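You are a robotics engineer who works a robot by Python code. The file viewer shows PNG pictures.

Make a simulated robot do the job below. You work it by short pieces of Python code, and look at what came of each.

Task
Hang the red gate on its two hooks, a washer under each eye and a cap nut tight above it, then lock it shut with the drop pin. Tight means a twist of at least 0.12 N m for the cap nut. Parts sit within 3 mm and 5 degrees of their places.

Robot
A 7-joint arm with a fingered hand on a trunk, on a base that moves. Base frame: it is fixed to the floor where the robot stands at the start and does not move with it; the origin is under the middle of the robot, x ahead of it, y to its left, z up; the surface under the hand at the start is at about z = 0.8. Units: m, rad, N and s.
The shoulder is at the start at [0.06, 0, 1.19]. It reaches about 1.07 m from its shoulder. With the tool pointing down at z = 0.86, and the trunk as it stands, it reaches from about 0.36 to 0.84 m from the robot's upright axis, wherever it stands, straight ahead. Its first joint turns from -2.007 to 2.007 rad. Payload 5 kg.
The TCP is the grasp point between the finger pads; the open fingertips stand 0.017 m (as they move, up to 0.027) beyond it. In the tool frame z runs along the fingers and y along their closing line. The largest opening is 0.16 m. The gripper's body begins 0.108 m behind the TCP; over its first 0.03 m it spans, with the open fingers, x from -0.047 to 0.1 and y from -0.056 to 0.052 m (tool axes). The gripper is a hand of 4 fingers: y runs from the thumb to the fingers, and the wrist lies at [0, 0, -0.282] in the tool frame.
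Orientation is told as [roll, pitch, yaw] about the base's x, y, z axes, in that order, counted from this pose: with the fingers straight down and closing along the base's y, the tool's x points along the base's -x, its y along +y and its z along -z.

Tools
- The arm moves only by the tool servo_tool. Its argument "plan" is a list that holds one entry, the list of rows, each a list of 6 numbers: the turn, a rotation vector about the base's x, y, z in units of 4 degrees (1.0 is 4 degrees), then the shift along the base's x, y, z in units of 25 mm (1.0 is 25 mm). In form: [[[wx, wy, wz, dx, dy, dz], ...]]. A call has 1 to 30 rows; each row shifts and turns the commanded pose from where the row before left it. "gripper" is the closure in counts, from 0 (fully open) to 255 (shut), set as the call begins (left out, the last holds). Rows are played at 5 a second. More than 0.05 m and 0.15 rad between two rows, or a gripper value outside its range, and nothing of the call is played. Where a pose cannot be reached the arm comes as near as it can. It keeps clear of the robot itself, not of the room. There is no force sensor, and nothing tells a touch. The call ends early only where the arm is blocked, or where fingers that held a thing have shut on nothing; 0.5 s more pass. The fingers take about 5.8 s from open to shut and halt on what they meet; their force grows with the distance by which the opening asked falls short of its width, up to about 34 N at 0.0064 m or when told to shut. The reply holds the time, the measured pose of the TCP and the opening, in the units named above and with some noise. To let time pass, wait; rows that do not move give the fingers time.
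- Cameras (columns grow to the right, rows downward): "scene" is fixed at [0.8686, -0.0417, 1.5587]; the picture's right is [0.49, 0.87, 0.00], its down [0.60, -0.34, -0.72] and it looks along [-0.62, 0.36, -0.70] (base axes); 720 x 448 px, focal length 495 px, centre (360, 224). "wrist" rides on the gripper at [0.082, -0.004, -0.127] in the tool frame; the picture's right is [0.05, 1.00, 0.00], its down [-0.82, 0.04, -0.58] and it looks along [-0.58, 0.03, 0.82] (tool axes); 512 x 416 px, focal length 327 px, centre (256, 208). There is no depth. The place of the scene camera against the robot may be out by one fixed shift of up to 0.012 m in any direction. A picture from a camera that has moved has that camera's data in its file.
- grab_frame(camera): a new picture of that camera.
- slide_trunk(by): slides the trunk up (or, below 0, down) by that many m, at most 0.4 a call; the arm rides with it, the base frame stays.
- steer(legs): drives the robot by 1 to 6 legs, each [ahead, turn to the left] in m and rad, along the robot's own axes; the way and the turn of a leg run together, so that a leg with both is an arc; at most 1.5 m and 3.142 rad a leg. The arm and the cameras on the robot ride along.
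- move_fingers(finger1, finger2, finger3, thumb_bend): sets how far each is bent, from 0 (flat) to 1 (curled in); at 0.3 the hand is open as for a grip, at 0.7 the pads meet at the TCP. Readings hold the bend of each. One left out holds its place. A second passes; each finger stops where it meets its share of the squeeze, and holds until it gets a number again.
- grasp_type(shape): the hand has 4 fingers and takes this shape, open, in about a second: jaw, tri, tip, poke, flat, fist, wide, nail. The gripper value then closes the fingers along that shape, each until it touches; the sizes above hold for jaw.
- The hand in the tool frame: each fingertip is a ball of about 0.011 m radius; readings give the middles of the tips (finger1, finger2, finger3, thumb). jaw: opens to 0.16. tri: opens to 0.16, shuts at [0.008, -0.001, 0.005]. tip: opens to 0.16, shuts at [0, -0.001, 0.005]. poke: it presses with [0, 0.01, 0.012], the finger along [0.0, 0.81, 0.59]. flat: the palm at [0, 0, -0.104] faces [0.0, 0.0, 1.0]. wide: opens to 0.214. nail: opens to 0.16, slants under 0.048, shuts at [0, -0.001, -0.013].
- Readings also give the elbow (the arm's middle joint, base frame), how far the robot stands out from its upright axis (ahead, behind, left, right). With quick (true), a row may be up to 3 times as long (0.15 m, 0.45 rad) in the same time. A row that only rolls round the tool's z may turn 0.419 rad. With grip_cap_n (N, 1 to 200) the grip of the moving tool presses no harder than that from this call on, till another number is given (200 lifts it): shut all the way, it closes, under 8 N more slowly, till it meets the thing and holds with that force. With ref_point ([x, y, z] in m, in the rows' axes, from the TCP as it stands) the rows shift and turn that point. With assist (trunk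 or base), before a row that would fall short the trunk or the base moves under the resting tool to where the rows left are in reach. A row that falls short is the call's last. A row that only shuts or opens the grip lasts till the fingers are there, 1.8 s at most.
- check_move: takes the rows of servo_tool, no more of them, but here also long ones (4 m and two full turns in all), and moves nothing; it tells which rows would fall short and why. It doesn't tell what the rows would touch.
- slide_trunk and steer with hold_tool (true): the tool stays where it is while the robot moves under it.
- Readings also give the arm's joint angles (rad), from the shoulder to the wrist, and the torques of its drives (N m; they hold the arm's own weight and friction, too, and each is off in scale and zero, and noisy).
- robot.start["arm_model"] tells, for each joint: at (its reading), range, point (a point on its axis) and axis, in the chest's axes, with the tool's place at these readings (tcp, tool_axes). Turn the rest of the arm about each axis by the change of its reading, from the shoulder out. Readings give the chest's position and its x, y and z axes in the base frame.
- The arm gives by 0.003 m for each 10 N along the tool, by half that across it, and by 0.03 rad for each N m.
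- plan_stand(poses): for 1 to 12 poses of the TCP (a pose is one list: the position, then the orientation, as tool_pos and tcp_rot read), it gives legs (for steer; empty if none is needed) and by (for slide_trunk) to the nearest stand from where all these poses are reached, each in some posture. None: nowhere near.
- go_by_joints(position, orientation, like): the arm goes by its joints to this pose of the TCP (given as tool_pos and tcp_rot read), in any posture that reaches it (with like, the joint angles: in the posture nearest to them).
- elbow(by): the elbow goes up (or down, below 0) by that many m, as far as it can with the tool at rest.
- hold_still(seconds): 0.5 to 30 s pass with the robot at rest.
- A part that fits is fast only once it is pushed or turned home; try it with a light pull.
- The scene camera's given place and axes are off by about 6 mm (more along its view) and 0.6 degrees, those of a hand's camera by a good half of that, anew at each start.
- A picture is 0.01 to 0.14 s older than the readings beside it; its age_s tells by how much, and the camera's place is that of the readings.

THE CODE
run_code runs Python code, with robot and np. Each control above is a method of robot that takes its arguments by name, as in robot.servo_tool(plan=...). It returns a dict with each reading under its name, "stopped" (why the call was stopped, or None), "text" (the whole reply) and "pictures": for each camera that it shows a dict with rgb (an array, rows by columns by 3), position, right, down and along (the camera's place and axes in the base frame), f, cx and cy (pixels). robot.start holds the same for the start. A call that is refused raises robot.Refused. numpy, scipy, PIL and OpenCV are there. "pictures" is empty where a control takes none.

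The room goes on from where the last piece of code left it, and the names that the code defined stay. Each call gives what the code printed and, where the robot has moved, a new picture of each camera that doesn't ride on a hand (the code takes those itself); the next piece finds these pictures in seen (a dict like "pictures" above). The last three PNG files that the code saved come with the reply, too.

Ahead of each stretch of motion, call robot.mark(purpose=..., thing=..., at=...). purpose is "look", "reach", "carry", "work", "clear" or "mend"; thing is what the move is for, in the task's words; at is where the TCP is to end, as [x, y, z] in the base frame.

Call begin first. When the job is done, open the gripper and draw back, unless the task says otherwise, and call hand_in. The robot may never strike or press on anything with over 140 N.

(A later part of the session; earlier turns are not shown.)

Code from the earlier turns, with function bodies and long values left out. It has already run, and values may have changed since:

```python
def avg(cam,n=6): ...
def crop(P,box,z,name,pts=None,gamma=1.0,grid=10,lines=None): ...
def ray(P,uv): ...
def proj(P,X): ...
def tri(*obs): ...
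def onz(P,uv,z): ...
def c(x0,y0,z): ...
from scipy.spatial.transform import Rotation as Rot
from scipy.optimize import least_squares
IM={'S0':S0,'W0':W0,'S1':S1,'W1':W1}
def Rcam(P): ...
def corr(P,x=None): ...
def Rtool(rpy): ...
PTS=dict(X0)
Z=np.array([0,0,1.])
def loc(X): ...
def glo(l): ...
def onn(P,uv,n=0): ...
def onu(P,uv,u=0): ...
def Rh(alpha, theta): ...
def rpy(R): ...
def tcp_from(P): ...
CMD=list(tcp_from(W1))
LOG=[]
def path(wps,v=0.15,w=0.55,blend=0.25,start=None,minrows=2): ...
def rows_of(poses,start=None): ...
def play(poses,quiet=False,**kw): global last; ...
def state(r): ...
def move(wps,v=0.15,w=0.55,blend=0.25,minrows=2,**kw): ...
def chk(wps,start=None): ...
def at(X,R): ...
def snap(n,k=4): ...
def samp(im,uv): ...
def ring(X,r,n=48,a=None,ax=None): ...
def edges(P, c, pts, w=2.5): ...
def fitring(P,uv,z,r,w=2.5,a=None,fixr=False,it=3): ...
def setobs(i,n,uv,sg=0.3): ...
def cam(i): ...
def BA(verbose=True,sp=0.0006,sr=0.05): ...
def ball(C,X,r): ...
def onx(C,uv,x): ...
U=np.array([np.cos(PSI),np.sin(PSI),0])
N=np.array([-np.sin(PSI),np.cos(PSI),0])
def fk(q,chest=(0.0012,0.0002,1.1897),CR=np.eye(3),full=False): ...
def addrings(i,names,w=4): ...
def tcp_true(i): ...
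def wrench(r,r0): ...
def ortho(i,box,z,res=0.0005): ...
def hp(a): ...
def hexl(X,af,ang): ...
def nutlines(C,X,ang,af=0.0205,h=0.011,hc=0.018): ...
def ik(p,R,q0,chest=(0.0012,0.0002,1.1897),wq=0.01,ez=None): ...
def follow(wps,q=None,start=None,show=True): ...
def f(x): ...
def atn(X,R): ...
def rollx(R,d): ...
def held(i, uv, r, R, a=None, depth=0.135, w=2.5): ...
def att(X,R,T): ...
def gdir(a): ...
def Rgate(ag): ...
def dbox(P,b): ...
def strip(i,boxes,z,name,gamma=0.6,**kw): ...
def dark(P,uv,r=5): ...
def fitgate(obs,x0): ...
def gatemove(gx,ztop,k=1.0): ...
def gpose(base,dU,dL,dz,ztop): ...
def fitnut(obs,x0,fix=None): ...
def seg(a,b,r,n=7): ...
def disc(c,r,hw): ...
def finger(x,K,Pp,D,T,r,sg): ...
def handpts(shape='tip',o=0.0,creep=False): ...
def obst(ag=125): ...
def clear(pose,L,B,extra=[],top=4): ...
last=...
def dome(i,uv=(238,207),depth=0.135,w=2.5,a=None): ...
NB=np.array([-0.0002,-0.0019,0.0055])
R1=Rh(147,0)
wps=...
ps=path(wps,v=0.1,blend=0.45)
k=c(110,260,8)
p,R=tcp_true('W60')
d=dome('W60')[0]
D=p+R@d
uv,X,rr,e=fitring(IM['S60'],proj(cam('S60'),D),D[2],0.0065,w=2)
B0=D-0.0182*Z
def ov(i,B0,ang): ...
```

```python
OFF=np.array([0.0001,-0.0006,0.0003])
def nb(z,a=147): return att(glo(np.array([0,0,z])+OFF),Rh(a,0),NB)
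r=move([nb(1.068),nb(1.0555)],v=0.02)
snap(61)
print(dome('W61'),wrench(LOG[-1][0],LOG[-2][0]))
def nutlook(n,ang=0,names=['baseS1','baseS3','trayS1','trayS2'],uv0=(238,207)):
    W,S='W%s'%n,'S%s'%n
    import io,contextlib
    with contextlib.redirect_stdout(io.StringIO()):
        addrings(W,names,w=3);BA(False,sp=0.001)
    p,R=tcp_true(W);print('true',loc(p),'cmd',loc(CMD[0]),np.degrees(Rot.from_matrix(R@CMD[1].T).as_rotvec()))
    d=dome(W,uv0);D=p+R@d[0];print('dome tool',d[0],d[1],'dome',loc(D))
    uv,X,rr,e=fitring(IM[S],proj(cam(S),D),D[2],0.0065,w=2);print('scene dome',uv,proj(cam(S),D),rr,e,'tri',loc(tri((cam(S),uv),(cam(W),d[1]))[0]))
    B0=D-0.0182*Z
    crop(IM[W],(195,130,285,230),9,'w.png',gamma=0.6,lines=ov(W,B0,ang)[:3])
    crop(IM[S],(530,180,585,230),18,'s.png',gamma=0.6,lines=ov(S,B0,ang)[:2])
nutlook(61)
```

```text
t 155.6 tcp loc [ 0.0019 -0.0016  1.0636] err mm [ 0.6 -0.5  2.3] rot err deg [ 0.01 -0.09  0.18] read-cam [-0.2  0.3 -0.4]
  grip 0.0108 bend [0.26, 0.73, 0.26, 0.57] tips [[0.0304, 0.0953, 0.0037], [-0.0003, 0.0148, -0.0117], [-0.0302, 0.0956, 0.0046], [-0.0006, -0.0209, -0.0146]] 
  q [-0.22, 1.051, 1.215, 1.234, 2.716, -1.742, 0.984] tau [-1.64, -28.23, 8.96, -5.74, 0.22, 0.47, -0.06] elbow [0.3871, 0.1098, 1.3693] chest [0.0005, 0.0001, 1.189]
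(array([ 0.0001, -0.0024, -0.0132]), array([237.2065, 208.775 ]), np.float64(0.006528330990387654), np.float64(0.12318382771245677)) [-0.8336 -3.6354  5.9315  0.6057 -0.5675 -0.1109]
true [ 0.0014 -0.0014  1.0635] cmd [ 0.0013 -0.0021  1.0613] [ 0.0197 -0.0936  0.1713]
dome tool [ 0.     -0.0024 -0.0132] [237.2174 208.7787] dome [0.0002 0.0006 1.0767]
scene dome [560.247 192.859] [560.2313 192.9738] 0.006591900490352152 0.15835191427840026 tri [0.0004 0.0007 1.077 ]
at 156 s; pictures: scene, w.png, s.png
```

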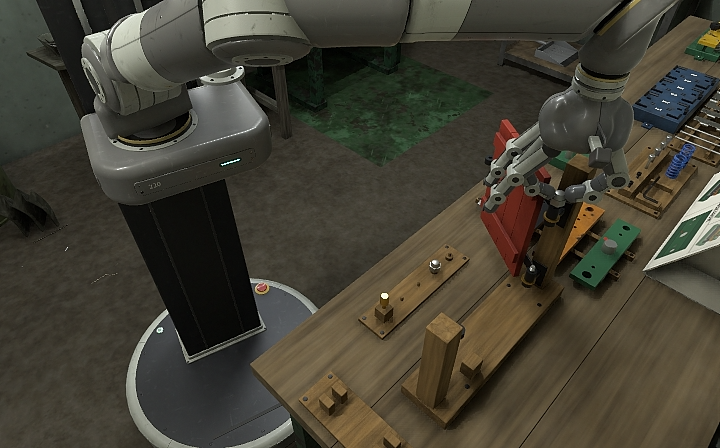

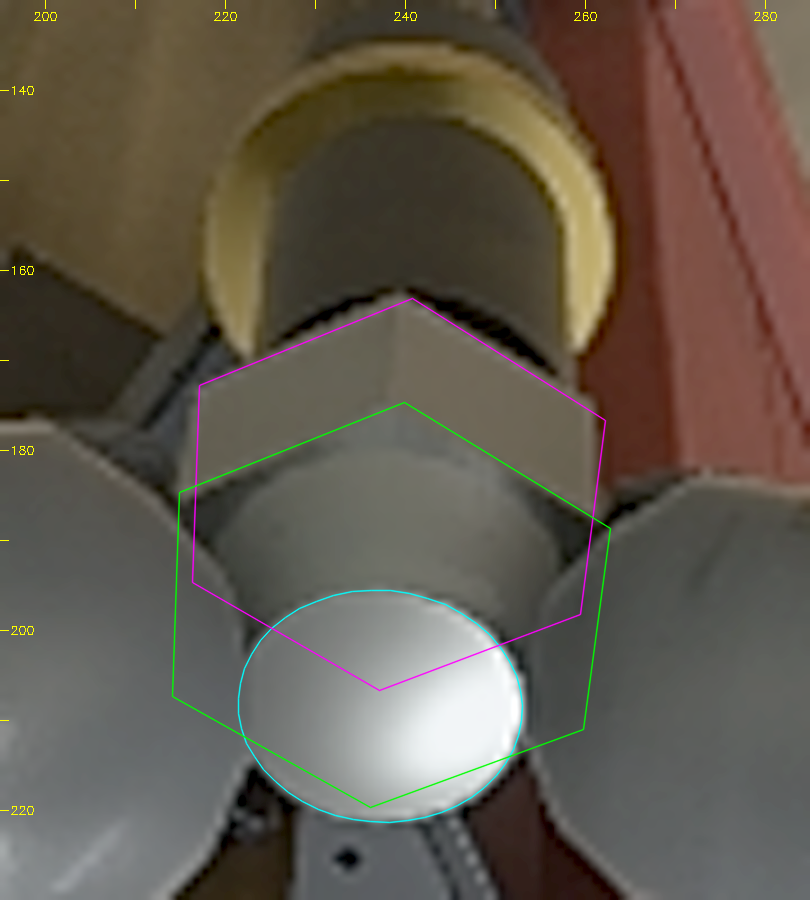

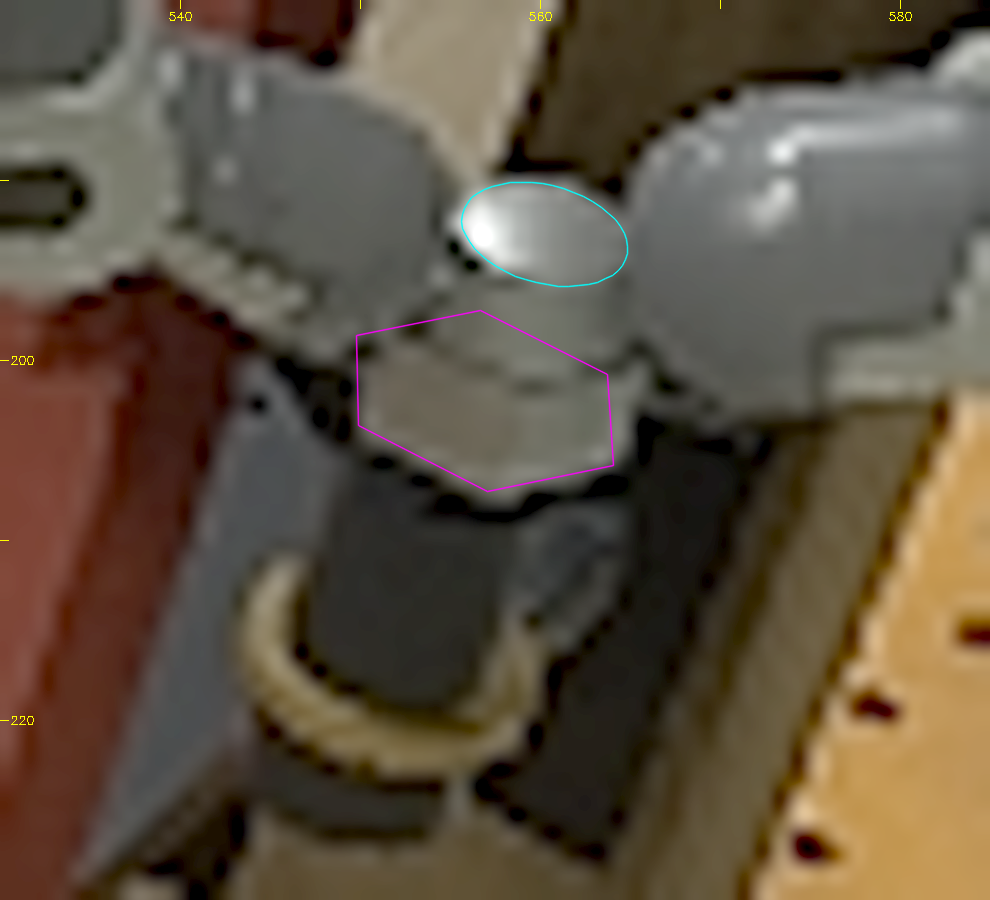

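```python
robot.mark(purpose='work',thing='cap nut on the upper hook',at=[float(v) for v in nb(1.056,178)[0]])
r=move([nb(1.056,a) for a in (155,163,170,178)],v=0.02,w=0.45)
snap(62)
print(wrench(LOG[-1][0],LOG[-3][0]))
nutlook(62,ang=-28)
crop(IM['W62'],(0,0,512,416),2,'w2.png',gamma=0.7)
```

```text
t 157.7 tcp loc [-0.0001 -0.0025  1.064 ] err mm [-0.2  0.5  2.2] rot err deg [0.19 0.   0.28] read-cam [ 0.9 -0.6 -1. ]
  grip 0.0108 bend [0.26, 0.73, 0.26, 0.56] tips [[0.0304, 0.0953, 0.0037], [-0.0004, 0.0138, -0.0126], [-0.0302, 0.0956, 0.0046], [-0.0006, -0.0209, -0.0146]] 
  q [-0.218, 1.052, 1.218, 1.236, 2.714, -1.742, 1.524] tau [0.4, -30.06, 8.46, -7.34, -0.1, -0.64, 0.02] elbow [0.3873, 0.113, 1.372] chest [0.0004, 0.0006, 1.1894]
[-4.4616 -3.1637  1.1041  1.8632 -1.6014 -0.0318]
true [ 0.0008 -0.0027  1.0636] cmd [ 0.0004 -0.0025  1.0618] [ 0.1706 -0.0097  0.3111]
dome tool [-0.0003 -0.0027 -0.0128] [236.5404 208.9527] dome [ 0.0004 -0.      1.0764]
scene dome [560.2451 192.8346] [559.6638 193.035 ] 0.006699552104447507 0.19220329880993317 tri [0.0005 0.0003 1.0769]
at 158 s; pictures: scene, w.png, s.png, w2.png
```

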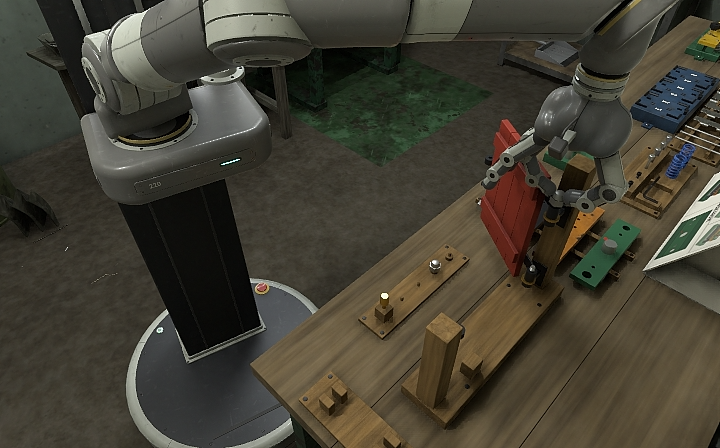

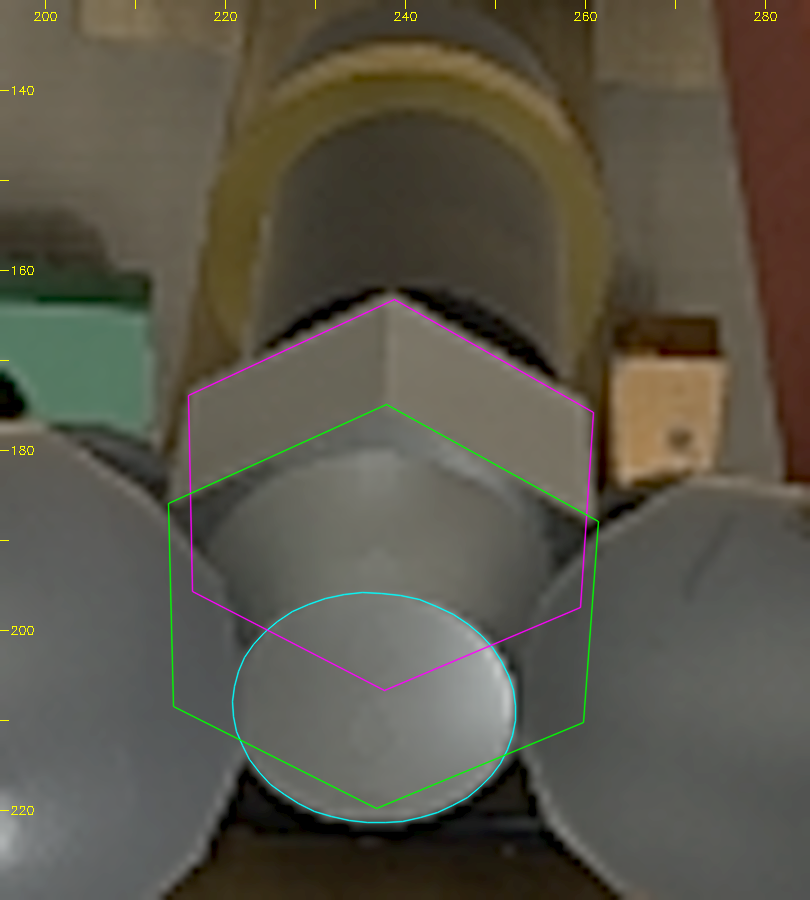

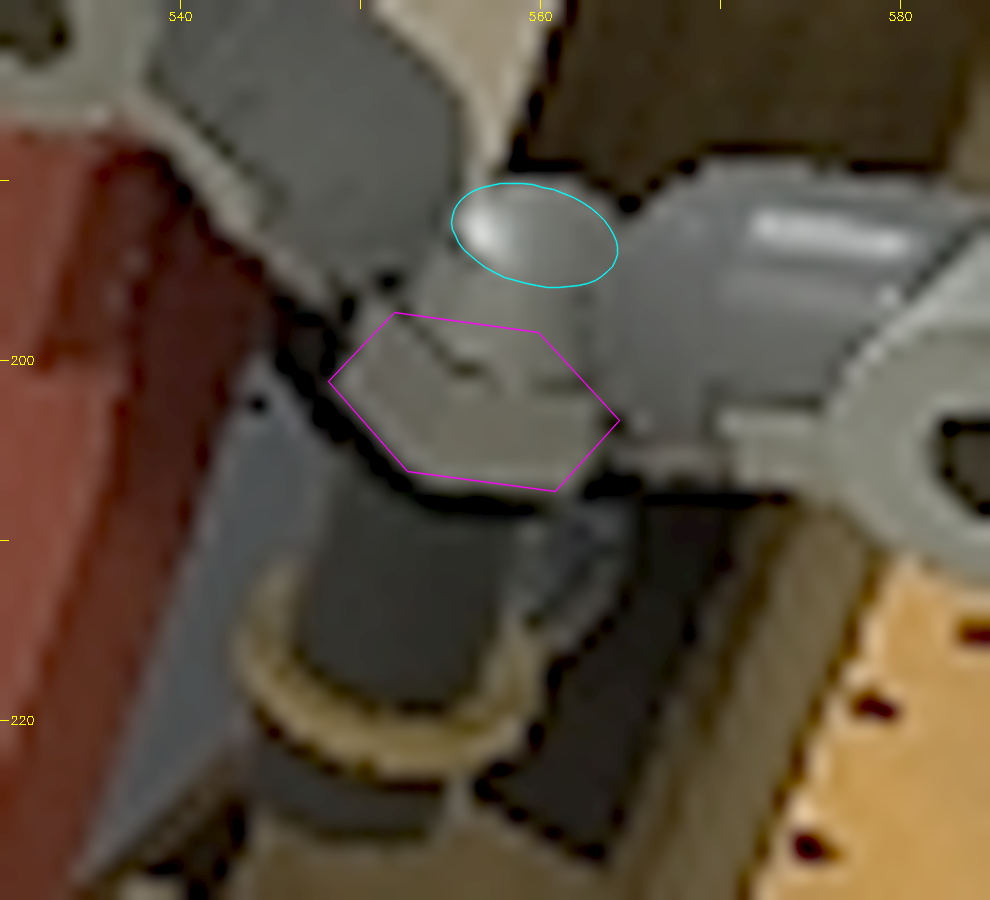

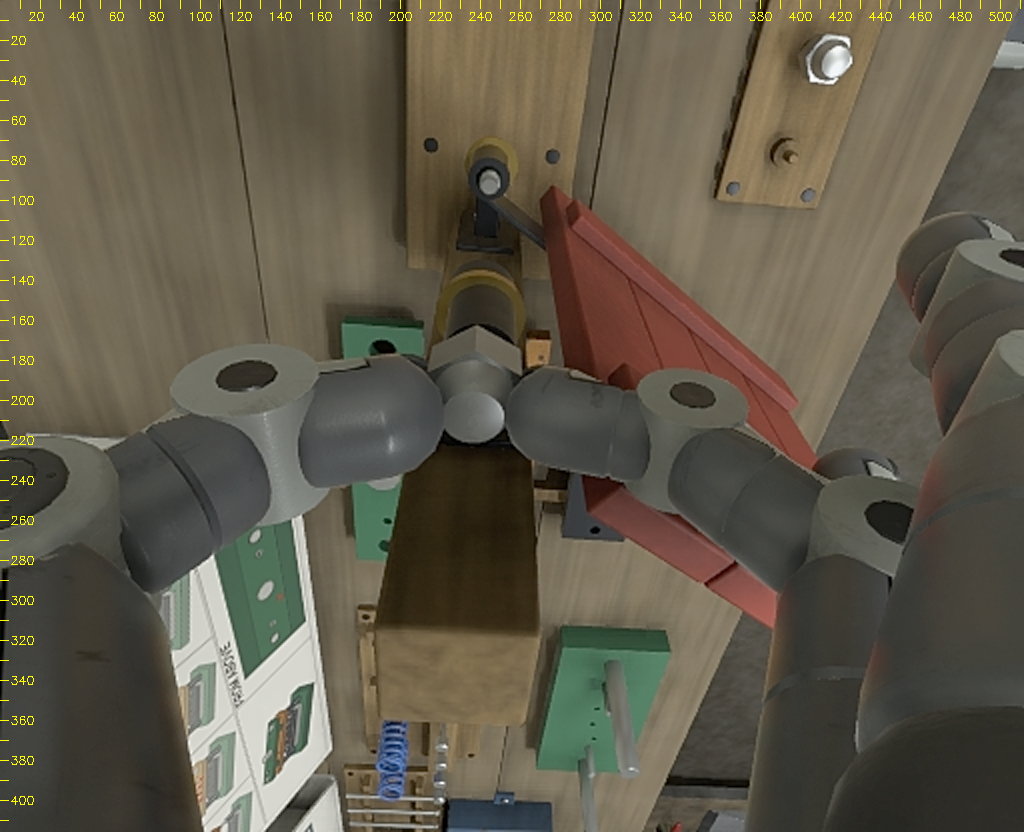

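```python
print([j['range'] for j in robot.start['arm_model']['joints']] if 'joints' in robot.start['arm_model'] else robot.start['arm_model'])
B=obst(125)
for zc in (1.0635,0.914):
  for flip in (0,1):
    for th in (25,35,45,55,65):
        s=''
        for a in range(-90,41,10):
            R=Rh(a+180,-th) if flip else Rh(a,th)
            cl=clear(at(glo([0,0,zc]),R),handpts('tip',0,True),B,top=1)[0]
            s+=' %d:%.0f%s'%(a,cl[0],cl[1][:2] if cl[0]<4 else '')
        print(zc,'flip',flip,'th',th,s)
```

```text
{'at': [-0.38135, 0.25744, 0.7374, 1.57115, -0.6716, 1.65143, -0.93218], 'range': [[-1.95477, 1.95477], [-0.31416, 2.70526], [-2.56563, 2.56563], [0.03491, 2.56563], [-2.86234, 2.86234], [-2.86234, 2.86234], [-3.00197, 3.00197]], 'point': [[0.06, -0.0002, -0.0999], [0.06, -0.0002, 0.0001], [0.0874, 0.0108, 0.1123], [0.1677, 0.0716, 0.3668], [0.2292, 0.1874, 0.3813], [0.3399, 0.4254, 0.3309], [0.3399, 0.4255, 0.2609]], 'axis': [[0.0, 0.0002, -1.0], [-0.3722, 0.9281, 0.0002], [0.2363, 0.0946, 0.9671], [-0.879, 0.445, 0.1712], [0.414, 0.8905, -0.1885], [-0.5161, 0.6959, -0.4993], [0.0001, 0.0014, -1.0]], 'slides': [False, False, False, False, False, False, False], 'tcp': [0.3399, 0.4258, 0.0492], 'tool_axes': [[-1.0, 0.0, -0.0001], [0.0, 1.0, 0.0014], [0.0001, 0.0014, -1.0]]}
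1.0635 flip 0 th 25  -90:-16f2 -80:-12f2 -70:-8f2 -60:-3f2 -50:4f2 -40:5 -30:6 -20:7 -10:8 0:7 10:5 20:1th 30:-2th 40:-4th
1.0635 flip 0 th 35  -90:-14f2 -80:-11f2 -70:-6f2 -60:-1f2 -50:5 -40:5 -30:6 -20:7 -10:7 0:6 10:5 20:3th 30:-1th 40:-4th
1.0635 flip 0 th 45  -90:-12f2 -80:-8f2 -70:-3f2 -60:1f2 -50:5 -40:5 -30:6 -20:7 -10:6 0:5 10:5 20:2th 30:-0th 40:-4th
1.0635 flip 0 th 55  -90:-12f2 -80:-8f2 -70:-3f2 -60:3f2 -50:5 -40:6 -30:6 -20:7 -10:5 0:5 10:5 20:3th 30:-2th 40:-4th
1.0635 flip 0 th 65  -90:-12f2 -80:-6f2 -70:-2f2 -60:5 -50:6 -40:6 -30:6 -20:7 -10:5 0:5 10:5 20:1th 30:-0th 40:-3th
1.0635 flip 1 th 25  -90:-15th -80:-9th -70:-5th -60:-1th -50:5 -40:6 -30:6 -20:7 -10:8 0:5 10:2f2 20:-7f3 30:-7f2 40:-9f2
1.0635 flip 1 th 35  -90:-11th -80:-6th -70:-3th -60:1th -50:6 -40:6 -30:6 -20:7 -10:8 0:5 10:3f2 20:-3f3 30:-5f2 40:-10f2
1.0635 flip 1 th 45  -90:-9th -80:-5th -70:-0th -60:5 -50:5 -40:6 -30:6 -20:7 -10:8 0:6 10:3f2 20:1f2 30:-4f2 40:-10f1
1.0635 flip 1 th 55  -90:-6th -80:-2th -70:1th -60:5 -50:5 -40:6 -30:6 -20:7 -10:8 0:6 10:4f2 20:1f2 30:-3f2 40:-14f1
1.0635 flip 1 th 65  -90:-6th -80:-1th -70:4 -60:5 -50:5 -40:6 -30:6 -20:7 -10:8 0:6 10:2f2 20:-1f2 30:-2f2 40:-18f1
0.914 flip 0 th 25  -90:-23f1 -80:-15f1 -70:-9f1 -60:-3f2 -50:4f2 -40:5 -30:6 -20:4 -10:3ca 0:3ca 10:2th 20:-2th 30:-6th 40:-10th
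0.914 flip 0 th 35  -90:-14f2 -80:-11f2 -70:-6f2 -60:-1f2 -50:5 -40:6 -30:7 -20:8 -10:7 0:6 10:5 20:0th 30:-4th 40:-7th
0.914 flip 0 th 45  -90:-12f2 -80:-8f2 -70:-3f2 -60:1f2 -50:6 -40:7 -30:7 -20:8 -10:6 0:5 10:5 20:2th 30:-2th 40:-6th
0.914 flip 0 th 55  -90:-12f2 -80:-8f2 -70:-3f2 -60:3f2 -50:6 -40:7 -30:7 -20:8 -10:5 0:4 10:5 20:3th 30:-1th 40:-5th
0.914 flip 0 th 65  -90:-12f2 -80:-6f2 -70:-2f2 -60:5 -50:7 -40:7 -30:7 -20:8 -10:-29wr 0:-42wr 10:-29wr 20:2th 30:1th 40:-3th
0.914 flip 1 th 25  -90:-15th -80:-9th -70:-5th -60:-1th -50:5 -40:6 -30:6 -20:6 -10:6 0:6 10:2f3 20:-16f3 30:-18f3 40:-18f3
0.914 flip 1 th 35  -90:-11th -80:-6th -70:-3th -60:1th -50:7 -40:7 -30:8 -20:8 -10:9 0:6 10:4 20:-13f3 30:-17f3 40:-16f3
0.914 flip 1 th 45  -90:-9th -80:-5th -70:-0th -60:5 -50:7 -40:7 -30:8 -20:8 -10:9 0:7 10:4f2 20:-10f3 30:-16f3 40:-18f3
0.914 flip 1 th 55  -90:-6th -80:-2th -70:1th -60:6 -50:6 -40:7 -30:8 -20:8 -10:9 0:4 10:4 20:-6f3 30:-17f3 40:-16f3
0.914 flip 1 th 65  -90:-6th -80:-1th -70:4 -60:6 -50:6 -40:7 -30:7 -20:8 -10:-29wr 0:-42wr 10:-29wr 20:-1f3 30:-16f3 40:-18f1
at 158 s; pictures: none, as the robot has not moved
```

```python
def Rf(a,th=45): return Rh(a+180,-th)
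TP=np.array([0,-0.0012,0.0051])
def P_(a,zc,th=45,back=0,off=(0,0)):
    R=Rf(a,th);p,_=att(glo([off[0],off[1],zc]),R,TP);return (p-back*R[:,2],R)
w1=[(CMD[0]+0.025*Z,Rh(176,0)),(glo([0.012,0.002,1.11]),Rh(165,-3))]
zc=1.0635
w2=[P_(-40,zc,40,0.05),P_(-57,zc,45,0.025)]
w3=[P_(-57,zc),P_(-42,zc),P_(-27,zc),P_(-12,zc),P_(3,zc),P_(-27,zc),P_(-57,zc)]
chk(w1+w2+w3);follow(w1+w2+w3)
sh=np.array([0.06,0,1.19])
for th in (35,40,45,50):
  for zz in (1.0635,1.057,0.914,0.908):
    for a in (-60,-57,-54,0,3,6):
        p,R=P_(a,zz,th);print(th,zz,a,round(np.linalg.norm(p-0.282*R[:,2]-sh),3),clear((p,R),handpts('tip',0.0055,True),B,top=2))
```

```text
would fall short: row 4, 5, 6, 11 (row 4: joint 5 at its end (1 is at the shoulder); short by 0.021 m and 0.262 rad; another posture of the arm reaches the last pose; with assist the robot looks for a place from which the rows are in reach)
fingertips at the last pose, as now bent (base frame): [[0.512, 0.386, 1.043], [0.525, 0.467, 1.075], [0.471, 0.398, 1.085], [0.536, 0.5, 1.077]]
[ 0.0004 -0.0025  1.0868] [-0.28  0.94  1.06  1.21  2.86 -1.7   1.4 ] err 0.001 elbow [0.36 0.12 1.4 ]
[0.012 0.002 1.11 ] [-0.2   0.96  1.17  1.2   2.86 -1.74  1.22] err 0.001 elbow [0.37 0.1  1.4 ]
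[0.0279 0.0218 1.1057] [-0.15  1.59  2.07  0.83  2.86 -2.41  1.09] err 0.001 elbow [0.44 0.09 1.2 ]
[0.0126 0.0172 1.0848] [-0.55  1.46  2.27  0.03  2.86 -2.86  0.84] err 2.333 elbow [0.37 0.22 1.26]
[0.003  0.0024 1.0671] [-0.57  1.48  2.27  0.03  2.86 -2.86  0.84] err 2.158 elbow [0.37 0.23 1.25]
[0.0035 0.0015 1.0671] [-0.54  1.49  2.34  0.03  2.86 -2.86  1.04] err 2.686 elbow [0.37 0.22 1.25]
[0.0038 0.0006 1.0671] [-0.53  1.5   2.57  0.03  2.53 -2.71  1.08] err 5.571 elbow [0.38 0.21 1.25]
[ 0.0038 -0.0004  1.0671] [-0.52  1.49  2.57  0.03  2.41 -2.57  1.15] err 8.55 elbow [0.38 0.21 1.25]
[ 0.0035 -0.0014  1.0671] [-0.53  1.47  2.57  0.03  2.29 -2.46  1.26] err 11.495 elbow [0.38 0.21 1.26]
[0.0038 0.0006 1.0671] [-0.53  1.5   2.57  0.03  2.53 -2.71  1.08] err 5.571 elbow [0.38 0.21 1.25]
[0.003  0.0024 1.0671] [-0.57  1.48  2.27  0.03  2.86 -2.86  0.84] err 2.158 elbow [0.37 0.23 1.25]
35 1.0635 -60 0.769 [(0.9, 'th', 'post'), (8.3, 'th', 'strapU')]
35 1.0635 -57 0.763 [(1.9, 'th', 'post'), (8.4, 'th', 'strapU')]
35 1.0635 -54 0.756 [(3.8, 'th', 'post'), (8.4, 'th', 'strapU')]
35 1.0635 0 0.61 [(6.5, 'f2', 'gate'), (8.2, 'f2', 'strapU')]
35 1.0635 3 0.602 [(5.3, 'f2', 'gate'), (6.9, 'f2', 'strapU')]
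35 1.0635 6 0.594 [(4.1, 'f2', 'gate'), (5.6, 'f2', 'strapU')]
35 1.057 -60 0.769 [(0.9, 'th', 'post'), (4.6, 'th', 'strapU')]
35 1.057 -57 0.762 [(1.9, 'th', 'post'), (4.7, 'th', 'strapU')]
35 1.057 -54 0.755 [(3.8, 'th', 'post'), (4.7, 'th', 'strapU')]
35 1.057 0 0.609 [(6.5, 'f2', 'gate'), (7.2, 'f2', 'strapU')]
35 1.057 3 0.601 [(5.3, 'f2', 'gate'), (5.6, 'f2', 'strapU')]
35 1.057 6 0.593 [(4.1, 'f2', 'gate'), (4.1, 'f2', 'strapU')]
35 0.914 -60 0.763 [(0.9, 'th', 'post'), (9.4, 'th', 'strapL')]
35 0.914 -57 0.756 [(1.9, 'th', 'post'), (9.4, 'th', 'strapL')]
35 0.914 -54 0.749 [(3.8, 'th', 'post'), (9.4, 'th', 'strapL')]
35 0.914 0 0.602 [(6.5, 'f2', 'gate'), (9.0, 'f2', 'strapL')]
35 0.914 3 0.594 [(5.3, 'f2', 'gate'), (7.7, 'f2', 'strapL')]
35 0.914 6 0.586 [(4.1, 'f2', 'gate'), (6.6, 'f2', 'strapL')]
35 0.908 -60 0.763 [(0.9, 'th', 'post'), (5.6, 'th', 'strapL')]
35 0.908 -57 0.757 [(1.9, 'th', 'post'), (5.7, 'th', 'strapL')]
35 0.908 -54 0.75 [(3.8, 'th', 'post'), (5.7, 'th', 'strapL')]
35 0.908 0 0.602 [(6.5, 'f2', 'gate'), (7.2, 'f2', 'strapL')]
35 0.908 3 0.594 [(5.3, 'f2', 'gate'), (5.6, 'f2', 'strapL')]
35 0.908 6 0.586 [(4.1, 'f2', 'gate'), (4.1, 'f2', 'strapL')]
40 1.0635 -60 0.781 [(1.7, 'th', 'post'), (8.3, 'th', 'strapU')]
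40 1.0635 -57 0.773 [(3.2, 'th', 'post'), (8.3, 'th', 'strapU')]
40 1.0635 -54 0.766 [(3.5, 'th', 'post'), (8.4, 'th', 'strapU')]
40 1.0635 0 0.603 [(6.2, 'f2', 'gate'), (8.4, 'f2', 'strapU')]
40 1.0635 3 0.593 [(5.3, 'f2', 'gate'), (7.2, 'f2', 'strapU')]
40 1.0635 6 0.584 [(4.2, 'f2', 'gate'), (6.1, 'f2', 'strapU')]
40 1.057 -60 0.78 [(1.7, 'th', 'post'), (4.6, 'th', 'strapU')]
40 1.057 -57 0.772 [(3.2, 'th', 'post'), (4.6, 'th', 'strapU')]
40 1.057 -54 0.765 [(3.5, 'th', 'post'), (4.7, 'th', 'strapU')]
40 1.057 0 0.602 [(6.2, 'f2', 'gate'), (6.6, 'f2', 'strapU')]
40 1.057 3 0.592 [(5.0, 'f2', 'strapU'), (5.3, 'f2', 'gate')]
40 1.057 6 0.583 [(3.4, 'f2', 'strapU'), (4.2, 'f2', 'gate')]
40 0.914 -60 0.777 [(1.7, 'th', 'post'), (9.4, 'th', 'strapL')]
40 0.914 -57 0.77 [(3.2, 'th', 'post'), (9.4, 'th', 'strapL')]
40 0.914 -54 0.762 [(3.5, 'th', 'post'), (9.4, 'th', 'strapL')]
40 0.914 0 0.598 [(6.2, 'f2', 'gate'), (9.3, 'f2', 'strapL')]
40 0.914 3 0.589 [(5.3, 'f2', 'gate'), (8.3, 'f2', 'strapL')]
40 0.914 6 0.58 [(4.2, 'f2', 'gate'), (7.3, 'f2', 'strapL')]
40 0.908 -60 0.777 [(1.7, 'th', 'post'), (5.6, 'th', 'strapL')]
40 0.908 -57 0.77 [(3.2, 'th', 'post'), (5.6, 'th', 'strapL')]
40 0.908 -54 0.762 [(3.5, 'th', 'post'), (5.6, 'th', 'strapL')]
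40 0.908 0 0.599 [(6.2, 'f2', 'gate'), (6.6, 'f2', 'strapL')]
40 0.908 3 0.589 [(5.1, 'f2', 'strapL'), (5.3, 'f2', 'gate')]
40 0.908 6 0.58 [(3.6, 'f2', 'strapL'), (4.2, 'f2', 'gate')]
45 1.0635 -60 0.791 [(2.8, 'th', 'post'), (8.3, 'th', 'strapU')]
45 1.0635 -57 0.783 [(2.9, 'th', 'post'), (8.3, 'th', 'strapU')]
45 1.0635 -54 0.775 [(3.1, 'th', 'post'), (8.3, 'th', 'strapU')]
45 1.0635 0 0.596 [(5.8, 'f2', 'gate'), (8.9, 'f2', 'strapU')]
45 1.0635 3 0.586 [(5.2, 'f2', 'gate'), (7.8, 'f2', 'strapU')]
45 1.0635 6 0.576 [(4.2, 'f2', 'gate'), (7.0, 'f2', 'strapU')]
45 1.057 -60 0.791 [(2.8, 'th', 'post'), (4.6, 'th', 'strapU')]
45 1.057 -57 0.783 [(2.9, 'th', 'post'), (4.6, 'th', 'strapU')]
45 1.057 -54 0.774 [(3.1, 'th', 'post'), (4.6, 'th', 'strapU')]
45 1.057 0 0.595 [(5.8, 'f2', 'gate'), (6.1, 'f2', 'strapU')]
45 1.057 3 0.585 [(4.5, 'f2', 'strapU'), (5.2, 'f2', 'gate')]
45 1.057 6 0.575 [(2.9, 'f2', 'strapU'), (4.2, 'f2', 'gate')]
45 0.914 -60 0.791 [(2.8, 'th', 'post'), (9.3, 'th', 'strapL')]
45 0.914 -57 0.783 [(2.9, 'th', 'post'), (9.3, 'th', 'strapL')]
45 0.914 -54 0.775 [(3.1, 'th', 'post'), (9.3, 'th', 'strapL')]
45 0.914 0 0.596 [(5.8, 'f2', 'gate'), (10.0, 'f2', 'strapL')]
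45 0.914 3 0.585 [(5.2, 'f2', 'gate'), (9.1, 'f2', 'strapL')]
45 0.914 6 0.575 [(4.2, 'f2', 'gate'), (7.9, 'f2', 'strapL')]
45 0.908 -60 0.791 [(2.8, 'th', 'post'), (5.6, 'th', 'strapL')]
45 0.908 -57 0.783 [(2.9, 'th', 'post'), (5.6, 'th', 'strapL')]
45 0.908 -54 0.775 [(3.1, 'th', 'post'), (5.6, 'th', 'strapL')]
45 0.908 0 0.596 [(5.8, 'f2', 'gate'), (6.5, 'f2', 'strapL')]
45 0.908 3 0.586 [(5.0, 'f2', 'strapL'), (5.2, 'f2', 'gate')]
45 0.908 6 0.576 [(3.6, 'f2', 'strapL'), (4.2, 'f2', 'gate')]
50 1.0635 -60 0.801 [(2.5, 'th', 'post'), (8.2, 'th', 'strapU')]
50 1.0635 -57 0.793 [(2.6, 'th', 'post'), (8.3, 'th', 'strapU')]
50 1.0635 -54 0.784 [(2.8, 'th', 'post'), (8.3, 'th', 'strapU')]
50 1.0635 0 0.59 [(5.5, 'f2', 'gate'), (9.7, 'f2', 'strapU')]
50 1.0635 3 0.579 [(5.2, 'f2', 'gate'), (8.4, 'f2', 'strapU')]
50 1.0635 6 0.568 [(4.1, 'f2', 'gate'), (7.0, 'f2', 'strapU')]
50 1.057 -60 0.801 [(2.5, 'th', 'post'), (4.6, 'th', 'strapU')]
50 1.057 -57 0.792 [(2.6, 'th', 'post'), (4.6, 'th', 'strapU')]
50 1.057 -54 0.783 [(2.8, 'th', 'post'), (4.6, 'th', 'strapU')]
50 1.057 0 0.59 [(5.5, 'f2', 'gate'), (5.9, 'f2', 'strapU')]
50 1.057 3 0.579 [(4.4, 'f2', 'strapU'), (5.2, 'f2', 'gate')]
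50 1.057 6 0.568 [(2.9, 'f2', 'strapU'), (4.1, 'f2', 'gate')]
50 0.914 -60 0.804 [(2.5, 'th', 'post'), (9.3, 'th', 'strapL')]
50 0.914 -57 0.796 [(2.6, 'th', 'post'), (9.3, 'th', 'strapL')]
50 0.914 -54 0.787 [(2.8, 'th', 'post'), (9.3, 'th', 'strapL')]
50 0.914 0 0.595 [(5.5, 'f2', 'gate'), (10.3, 'f2', 'strapL')]
50 0.914 3 0.584 [(5.2, 'f2', 'gate'), (8.9, 'f2', 'strapL')]
50 0.914 6 0.573 [(4.1, 'f2', 'gate'), (7.7, 'f2', 'strapL')]
50 0.908 -60 0.805 [(2.5, 'th', 'post'), (5.5, 'th', 'plateL')]
50 0.908 -57 0.797 [(2.6, 'th', 'post'), (5.6, 'th', 'strapL')]
50 0.908 -54 0.788 [(2.8, 'th', 'post'), (5.6, 'th', 'strapL')]
50 0.908 0 0.596 [(5.5, 'f2', 'gate'), (6.7, 'f2', 'strapL')]
50 0.908 3 0.584 [(5.2, 'f2', 'gate'), (5.4, 'f2', 'strapL')]
50 0.908 6 0.574 [(4.1, 'f2', 'gate'), (4.2, 'f2', 'strapL')]
at 158 s; pictures: scene
```

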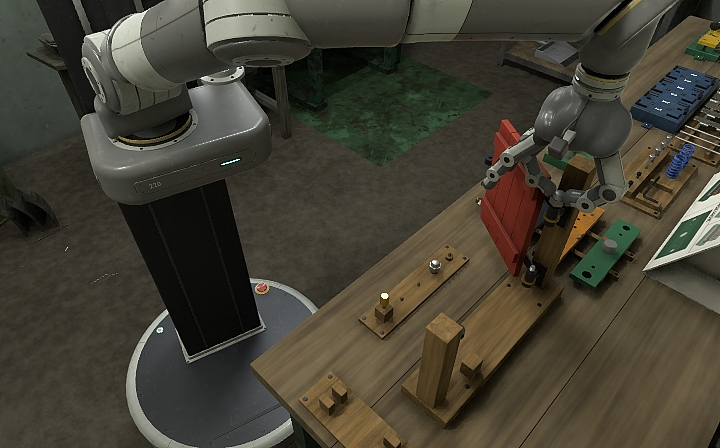

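```python
print(last['text'])
RNG=np.array(robot.start['arm_model']['range'])
def iks(p,R,n=40,seed=0,pad=0.0):
    rs=np.random.RandomState(seed);out=[]
    for k in range(n):
        q0=RNG[:,0]+(RNG[:,1]-RNG[:,0])*rs.uniform(0.05,0.95,7)
        def f(q):
            pp,RR=fk(q)[:2];return np.r_[(pp-p)*10,Rot.from_matrix(RR@R.T).as_rotvec()]
        s=least_squares(f,q0,bounds=(RNG[:,0]-pad,RNG[:,1]+pad),max_nfev=60)
        if s.cost<1e-6: out.append(s.x)
    return sorted(out,key=lambda q:(q[5]>0,q[2]))
for a in (-55,-25,5):
    print(a)
    for q in iks(*P_(a,zc,38),n=24): print('  ',q.round(2),fk(q,full=True)[2][3].round(2))
```

```text
t: 157.7
tool_pos: [0.515, 0.4847, 1.063]
tcp_rot: [-0.003, -0.003, 1.904]
grip_width: 0.0108
shape: nail
bend: [0.26, 0.73, 0.26, 0.56]
fingertips: [[0.0304, 0.0953, 0.0037], [-0.0004, 0.0138, -0.0126], [-0.0302, 0.0956, 0.0046], [-0.0006, -0.0209, -0.0146]]
joint angles: [-0.218, 1.052, 1.218, 1.236, 2.714, -1.742, 1.524]
joint torques: [0.4, -30.06, 8.46, -7.34, -0.1, -0.64, 0.02]
elbow: [0.3873, 0.113, 1.372]
joints allow a turn about the tool's z of: [1.571, -5.236]
trunk travel left (down, up): [-0.799, 0.191]
robot x, y, heading: [-0.0025, 0.0019, 0.002]
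stands out: [0.603, 0.302, 0.54, 0.345]
chest position: [0.0004, 0.0006, 1.1894]
chest axes: [[1.0, 0.0001, 0.0], [-0.0001, 1.0, -0.0004], [0.0, 0.0004, 1.0]]
-55
   [-0.64  1.11 -0.1   0.66 -1.72 -2.26  0.14] [0.36 0.21 1.33]
   [-0.62  1.11 -0.04  0.66 -1.79 -2.24  0.15] [0.36 0.21 1.33]
   [-0.52  1.12  0.26  0.66 -2.06 -2.18  0.19] [0.37 0.19 1.33]
   [-0.77  1.15 -0.52  0.66  0.03  2.41  1.46] [0.34 0.24 1.32]
   [-0.52  1.12  0.26  0.66 -0.45  2.18  1.8 ] [0.37 0.19 1.33]
   [-0.46  1.14  0.45  0.66 -0.59  2.16  1.87] [0.38 0.18 1.32]
   [-0.45  1.14  0.48  0.66 -0.62  2.16  1.88] [0.38 0.18 1.32]
   [-0.37  1.19  0.76  0.66 -0.85  2.16  1.97] [0.4  0.16 1.31]
-25
   [-0.58  0.8  -0.05  1.24 -1.97 -1.57  0.02] [0.32 0.17 1.43]
   [-0.44  0.8   0.19  1.24 -2.16 -1.5   0.08] [0.33 0.14 1.43]
   [-0.3   0.84  0.43  1.24 -2.36 -1.44  0.15] [0.35 0.11 1.42]
   [-0.18  0.89  0.65  1.24 -2.56 -1.41  0.25] [0.37 0.08 1.41]
   [-0.17  0.9   0.69  1.24 -2.59 -1.4   0.26] [0.37 0.08 1.41]
   [ 0.08  1.38  1.56  1.24  2.84 -1.61  0.86] [0.44 0.01 1.26]
   [ 0.08  1.39  1.58  1.24  2.83 -1.62  0.87] [0.44 0.01 1.26]
   [ 0.07  1.49  1.71  1.24  2.72 -1.72  0.98] [0.45 0.01 1.23]
   [ 0.05  1.6   1.87  1.24  2.62 -1.85  1.1 ] [0.45 0.02 1.19]
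   [ 0.05  1.61  1.88  1.24  2.61 -1.86  1.11] [0.45 0.02 1.19]
   [-0.09  1.85  2.29  1.24  2.45 -2.26  1.4 ] [0.44 0.06 1.11]
   [-1.19  1.37 -1.54  1.24  0.6   2.84  1.21] [0.24 0.34 1.27]
   [-0.47  0.8   0.15  1.24  0.14  1.51  2.32] [0.33 0.14 1.43]
   [-0.17  0.9   0.68  1.24 -0.24  1.4   2.6 ] [0.37 0.08 1.41]
   [-0.13  0.93  0.77  1.24 -0.32  1.4   2.65] [0.38 0.07 1.4 ]
5
   [-0.42  0.58  0.19  1.64 -2.16 -0.95  0.13] [0.28 0.11 1.49]
   [-0.38  0.59  0.25  1.64 -2.21 -0.93  0.15] [0.29 0.1  1.49]
   [ 0.22  1.01  1.26  1.64  2.84 -0.87  0.99] [ 0.4  -0.04  1.38]
   [ 0.23  1.02  1.27  1.64  2.83 -0.87  1.  ] [ 0.4  -0.04  1.38]
   [ 0.25  1.08  1.34  1.64  2.73 -0.91  1.09] [ 0.41 -0.05  1.36]
   [ 0.27  1.17  1.43  1.64  2.6  -0.99  1.2 ] [ 0.42 -0.06  1.33]
   [ 0.27  1.37  1.61  1.64  2.39 -1.17  1.4 ] [ 0.44 -0.06  1.27]
   [ 0.27  1.46  1.7   1.64  2.32 -1.27  1.48] [ 0.44 -0.06  1.24]
   [ 0.22  1.68  1.9   1.64  2.18 -1.54  1.64] [ 0.45 -0.05  1.16]
   [-0.14  2.12  2.55  1.64  2.04 -2.32  1.99] [0.4  0.07 1.02]
   [-0.93  0.63 -0.49  1.64  0.79  1.22  2.47] [0.23 0.19 1.48]
   [-0.22  0.62  0.47  1.64  0.3   0.87  2.93] [0.3  0.07 1.48]
   [ 0.05  0.77  0.89  1.64 -0.15  0.79 -3.  ] [0.35 0.02 1.45]
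   [ 0.06  0.77  0.91  1.64 -0.17  0.79 -2.98] [0.35 0.01 1.45]
   [ 0.06  0.77  0.91  1.64 -0.17  0.79 -2.98] [0.35 0.01 1.45]
   [ 0.06  0.77  0.91  1.64 -0.17  0.79 -2.98] [0.35 0.01 1.45]
   [ 0.14  0.86  1.06  1.64 -0.39  0.8  -2.83] [ 0.37 -0.01  1.43]
   [ 0.18  0.93  1.15  1.64 -0.56  0.82 -2.72] [ 0.38 -0.02  1.41]
   [ 0.21  0.98  1.22  1.64 -0.68  0.85 -2.65] [ 0.39 -0.03  1.39]
at 158 s; pictures: none, as the robot has not moved
```

```python
def Rf(a,th=42): return Rh(a,th)
def P_(a,zc,th=42,back=0,off=(0,0)):
    R=Rh(a,th);p,_=att(glo([off[0],off[1],zc]),R,TP);return (p-back*R[:,2],R)
for th in (38,42,46):
    for a in (-56,-53,-50,4,7,10):
        p,R=P_(a,1.058,th);print(th,a,round(np.linalg.norm(p-0.282*R[:,2]-sh),3),clear((p,R),handpts('tip',0.0055,True),B,top=2))
w1=[(CMD[0]+0.026*Z,Rh(176,0)),(glo([0.05,-0.005,1.115]),Rh(175,-12))]
qs,e=ik(*w1[-1],np.array(last['joint angles']));print(qs,e)
pe=P_(-52,zc,42,0.03)
qe,e=ik(*pe,np.array([-0.35,1.2,0.9,0.6,-0.9,2.2,-1.1]));print(qe,e)
def jpath(qs,qe,pf,n=26):
    out=[];q=qs.copy()
    for k in range(1,n+1):
        t=k/n;s=np.interp(t,np.linspace(0,1,101),(lambda v:np.r_[0,np.cumsum(v)]/v.sum())(np.minimum(1,np.minimum(np.arange(1,101),np.arange(100,0,-1))/12)))
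        qt=qs+(qe-qs)*s
        f=lambda x:np.r_[(fk(np.r_[x,qt[4:]])[0]-pf(s))*100,(x[2]-qt[2])]
        x=least_squares(f,q[:4]).x;q=np.r_[x,qt[4:]];out.append((q.copy(),fk(q)))
    return out
c1=glo([0.10,0.01,1.13])
pf=lambda s:(1-s)**2*w1[-1][0]+2*s*(1-s)*c1+s*s*pe[0]
J=jpath(qs,qe,pf,30);prev=w1[-1][1]
for k,(q,(p,R)) in enumerate(J):
    o=max(0.0055,0.075-0.0138*0.2*k)
    zl=R[:,2];print(k,q.round(2),loc(p).round(3),'al %.0f th %.0f'%(np.degrees(np.arctan2(zl@N,-zl@U)),np.degrees(np.arccos(-zl[2]))),round(Rot.from_matrix(R@prev.T).magnitude(),3),clear((p,R),handpts('tip',o),B,top=1));prev=R
```

```text
38 -56 0.768 [(2.4, 'f2', 'post'), (7.1, 'f2', 'strapU')]
38 -53 0.761 [(4.1, 'f2', 'post'), (7.2, 'f2', 'strapU')]
38 -50 0.753 [(6.0, 'f2', 'post'), (7.2, 'f2', 'strapU')]
38 4 0.595 [(1.7, 'th', 'gate'), (4.7, 'th', 'batU')]
38 7 0.587 [(1.6, 'th', 'gate'), (4.6, 'th', 'batU')]
38 10 0.578 [(1.6, 'th', 'gate'), (4.2, 'th', 'strapU')]
42 -56 0.776 [(3.1, 'f2', 'post'), (7.2, 'f2', 'strapU')]
42 -53 0.768 [(4.7, 'f2', 'post'), (7.2, 'f2', 'strapU')]
42 -50 0.76 [(6.2, 'f2', 'post'), (7.2, 'f2', 'strapU')]
42 4 0.589 [(1.5, 'th', 'gate'), (4.5, 'th', 'batU')]
42 7 0.579 [(1.4, 'th', 'gate'), (4.4, 'th', 'batU')]
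42 10 0.57 [(1.4, 'th', 'gate'), (3.8, 'th', 'strapU')]
46 -56 0.784 [(3.5, 'f2', 'post'), (7.2, 'f2', 'strapU')]
46 -53 0.775 [(4.9, 'f2', 'post'), (7.2, 'f2', 'strapU')]
46 -50 0.767 [(6.4, 'f2', 'post'), (7.2, 'f2', 'strapU')]
46 4 0.583 [(1.2, 'th', 'gate'), (4.2, 'th', 'batU')]
46 7 0.572 [(1.2, 'th', 'gate'), (4.2, 'th', 'batU')]
46 10 0.562 [(1.2, 'th', 'gate'), (3.8, 'th', 'strapU')]
[ 0.0671  1.0357  1.4219  1.3856  2.7535 -1.649   1.368 ] 4.0191392393630704e-06
[-0.407   1.2827  0.8115  0.4181 -1.0248  2.4191 -1.3113] 2.8906150854131156e-05
0 [ 0.07  1.02  1.42  1.41  2.73 -1.62  1.35] [ 0.051 -0.005  1.115] al 3 th 11 0.037 [(92.4, 'f2', 'gate')]
1 [ 0.09  0.98  1.41  1.47  2.66 -1.55  1.3 ] [ 0.052 -0.004  1.116] al 24 th 11 0.094 [(92.3, 'th', 'post')]
2 [ 0.11  0.91  1.39  1.57  2.56 -1.44  1.23] [ 0.055 -0.003  1.116] al 52 th 13 0.153 [(88.4, 'th', 'post')]
3 [ 0.14  0.83  1.37  1.69  2.42 -1.29  1.13] [ 0.058 -0.002  1.117] al 69 th 19 0.203 [(82.4, 'th', 'post')]
4 [ 0.18  0.75  1.35  1.8   2.28 -1.14  1.03] [ 0.06  -0.001  1.118] al 75 th 26 0.204 [(75.2, 'th', 'post')]
5 [ 0.21  0.67  1.32  1.9   2.14 -0.99  0.93] [ 0.063 -0.     1.118] al 75 th 32 0.196 [(67.7, 'th', 'post')]
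6 [ 0.24  0.61  1.3   1.98  2.   -0.83  0.83] [0.065 0.001 1.119] al 73 th 37 0.187 [(61.0, 'th', 'post')]
7 [ 0.28  0.57  1.28  2.04  1.85 -0.68  0.73] [0.066 0.002 1.119] al 69 th 41 0.177 [(53.2, 'th', 'post')]
8 [ 0.32  0.54  1.25  2.09  1.71 -0.53  0.63] [0.067 0.003 1.119] al 65 th 44 0.167 [(48.1, 'th', 'post')]
9 [ 0.36  0.52  1.23  2.11  1.57 -0.38  0.53] [0.068 0.004 1.119] al 59 th 46 0.158 [(46.3, 'th', 'post')]
10 [ 0.4   0.53  1.21  2.12  1.43 -0.22  0.43] [0.068 0.005 1.119] al 53 th 49 0.151 [(46.2, 'th', 'post')]
11 [ 0.44  0.56  1.19  2.12  1.29 -0.07  0.33] [0.068 0.006 1.118] al 46 th 51 0.148 [(47.8, 'th', 'post')]
12 [0.47 0.61 1.16 2.09 1.15 0.08 0.23] [0.068 0.007 1.118] al 39 th 54 0.147 [(51.0, 'th', 'post')]
13 [0.49 0.69 1.14 2.05 1.01 0.23 0.13] [0.067 0.008 1.117] al 31 th 58 0.15 [(56.0, 'th', 'post')]
14 [0.5  0.77 1.12 2.   0.86 0.39 0.03] [0.066 0.009 1.116] al 24 th 62 0.154 [(61.7, 'th', 'post')]
15 [ 0.49  0.86  1.09  1.92  0.72  0.54 -0.07] [0.064 0.009 1.115] al 17 th 66 0.157 [(65.0, 'th', 'gate')]
16 [ 0.46  0.94  1.07  1.84  0.58  0.69 -0.17] [0.062 0.01  1.114] al 11 th 69 0.161 [(65.0, 'th', 'gate')]
17 [ 0.42  0.99  1.05  1.74  0.44  0.84 -0.27] [0.06  0.011 1.113] al 5 th 71 0.167 [(64.1, 'th', 'gate')]
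18 [ 0.37  1.03  1.03  1.63  0.3   0.99 -0.37] [0.057 0.012 1.111] al -1 th 71 0.173 [(63.1, 'th', 'gate')]
19 [ 0.3   1.06  1.    1.51  0.16  1.15 -0.47] [0.054 0.013 1.109] al -7 th 69 0.177 [(62.7, 'th', 'gate')]
20 [ 0.23  1.07  0.98  1.39  0.02  1.3  -0.57] [0.051 0.014 1.108] al -13 th 66 0.177 [(62.9, 'th', 'gate')]
21 [ 0.14  1.09  0.96  1.27 -0.13  1.45 -0.67] [0.047 0.015 1.106] al -19 th 63 0.17 [(56.7, 'f2', 'post')]
22 [ 0.06  1.11  0.93  1.14 -0.27  1.6  -0.77] [0.043 0.015 1.104] al -25 th 59 0.159 [(48.6, 'f2', 'post')]
23 [-0.03  1.13  0.91  1.01 -0.41  1.76 -0.87] [0.038 0.016 1.101] al -31 th 55 0.143 [(42.1, 'f2', 'post')]
24 [-0.12  1.15  0.89  0.88 -0.55  1.91 -0.98] [0.033 0.017 1.099] al -37 th 51 0.125 [(36.9, 'f2', 'post')]
25 [-0.21  1.19  0.87  0.75 -0.69  2.06 -1.08] [0.028 0.018 1.096] al -42 th 47 0.104 [(32.9, 'f2', 'post')]
26 [-0.3   1.22  0.84  0.61 -0.83  2.21 -1.17] [0.022 0.018 1.094] al -47 th 45 0.08 [(27.9, 'f2', 'post')]
27 [-0.36  1.25  0.83  0.51 -0.93  2.32 -1.25] [0.018 0.019 1.091] al -50 th 43 0.046 [(23.8, 'f2', 'post')]
28 [-0.39  1.27  0.82  0.44 -1.    2.39 -1.29] [0.015 0.019 1.09 ] al -51 th 42 0.024 [(21.1, 'f2', 'post')]
29 [-0.41  1.28  0.81  0.42 -1.02  2.42 -1.31] [0.014 0.019 1.09 ] al -52 th 42 0.009 [(20.0, 'f2', 'post')]
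at 158 s; pictures: none, as the robot has not moved
```

```python
JP=[j[1] for j in J]
w3=[P_(-52,zc),P_(-22,zc),P_(8,zc),P_(-22,zc),P_(-52,zc,back=0.01)]
chk(w1+JP[1:8:2]+JP[8:18]+JP[19::2]+w3)
for d in ([0,0,5],[0,0,-5],5*U,-5*U,5*N,-5*N):
    JQ=[(p,Rot.from_rotvec(np.radians(np.array(d))*np.sin(np.pi*(k+1)/30)).as_matrix()@R) for k,(p,R) in enumerate(JP)]
    print(d,robot.check_move(plan=[rows_of(w1+JQ[1:8:2]+JQ[8:18]+JQ[19::2]+w3)])['text'].split('\n')[0])
```

```text
would fall short: row 21, 22, 23, 27 (row 21: joint 5 at its end (1 is at the shoulder); short by 0.012 m and 0.157 rad; another posture of the arm reaches the last pose; with assist the robot looks for a place from which the rows are in reach)
fingertips at the last pose, as now bent (base frame): [[0.538, 0.58, 1.092], [0.54, 0.492, 1.083], [0.58, 0.564, 1.052], [0.528, 0.459, 1.085]]
[0, 0, 5] would fall short: row 20, 21, 22, 23, 27 (row 20: joint 5 at its end (1 is at the shoulder); short by 0.006 m and 0.105 rad; another posture of the arm reaches the last pose; with assist the robot looks for a place from which the rows are in reach)
[0, 0, -5] would fall short: row 21, 22, 23, 27 (row 21: joint 5 at its end (1 is at the shoulder); short by 0.01 m and 0.122 rad; another posture of the arm reaches the last pose; with assist the robot looks for a place from which the rows are in reach)
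[ 1.4495 -4.7853  0.    ] would fall short: row 21, 22, 23, 27 (row 21: joint 5 at its end (1 is at the shoulder); short by 0.01 m and 0.105 rad; another posture of the arm reaches the last pose; with assist the robot looks for a place from which the rows are in reach)
[-1.4495  4.7853 -0.    ] would fall short: row 20, 21, 22, 23, 27 (row 20: joint 5 at its end (1 is at the shoulder); short by 0.004 m and 0.105 rad; another posture of the arm reaches the last pose; with assist the robot looks for a place from which the rows are in reach)
[4.7853 1.4495 0.    ] would fall short: row 21, 22, 23, 27 (row 21: joint 5 at its end (1 is at the shoulder); short by 0.01 m and 0.157 rad; another posture of the arm reaches the last pose; with assist the robot looks for a place from which the rows are in reach)
[-4.7853 -1.4495 -0.    ] would fall short: row 20, 21, 22, 23, 27 (row 20: joint 5 at its end (1 is at the shoulder); short by 0.003 m and 0.052 rad; another posture of the arm reaches the last pose; with assist the robot looks for a place from which the rows are in reach)
at 158 s; pictures: scene
```

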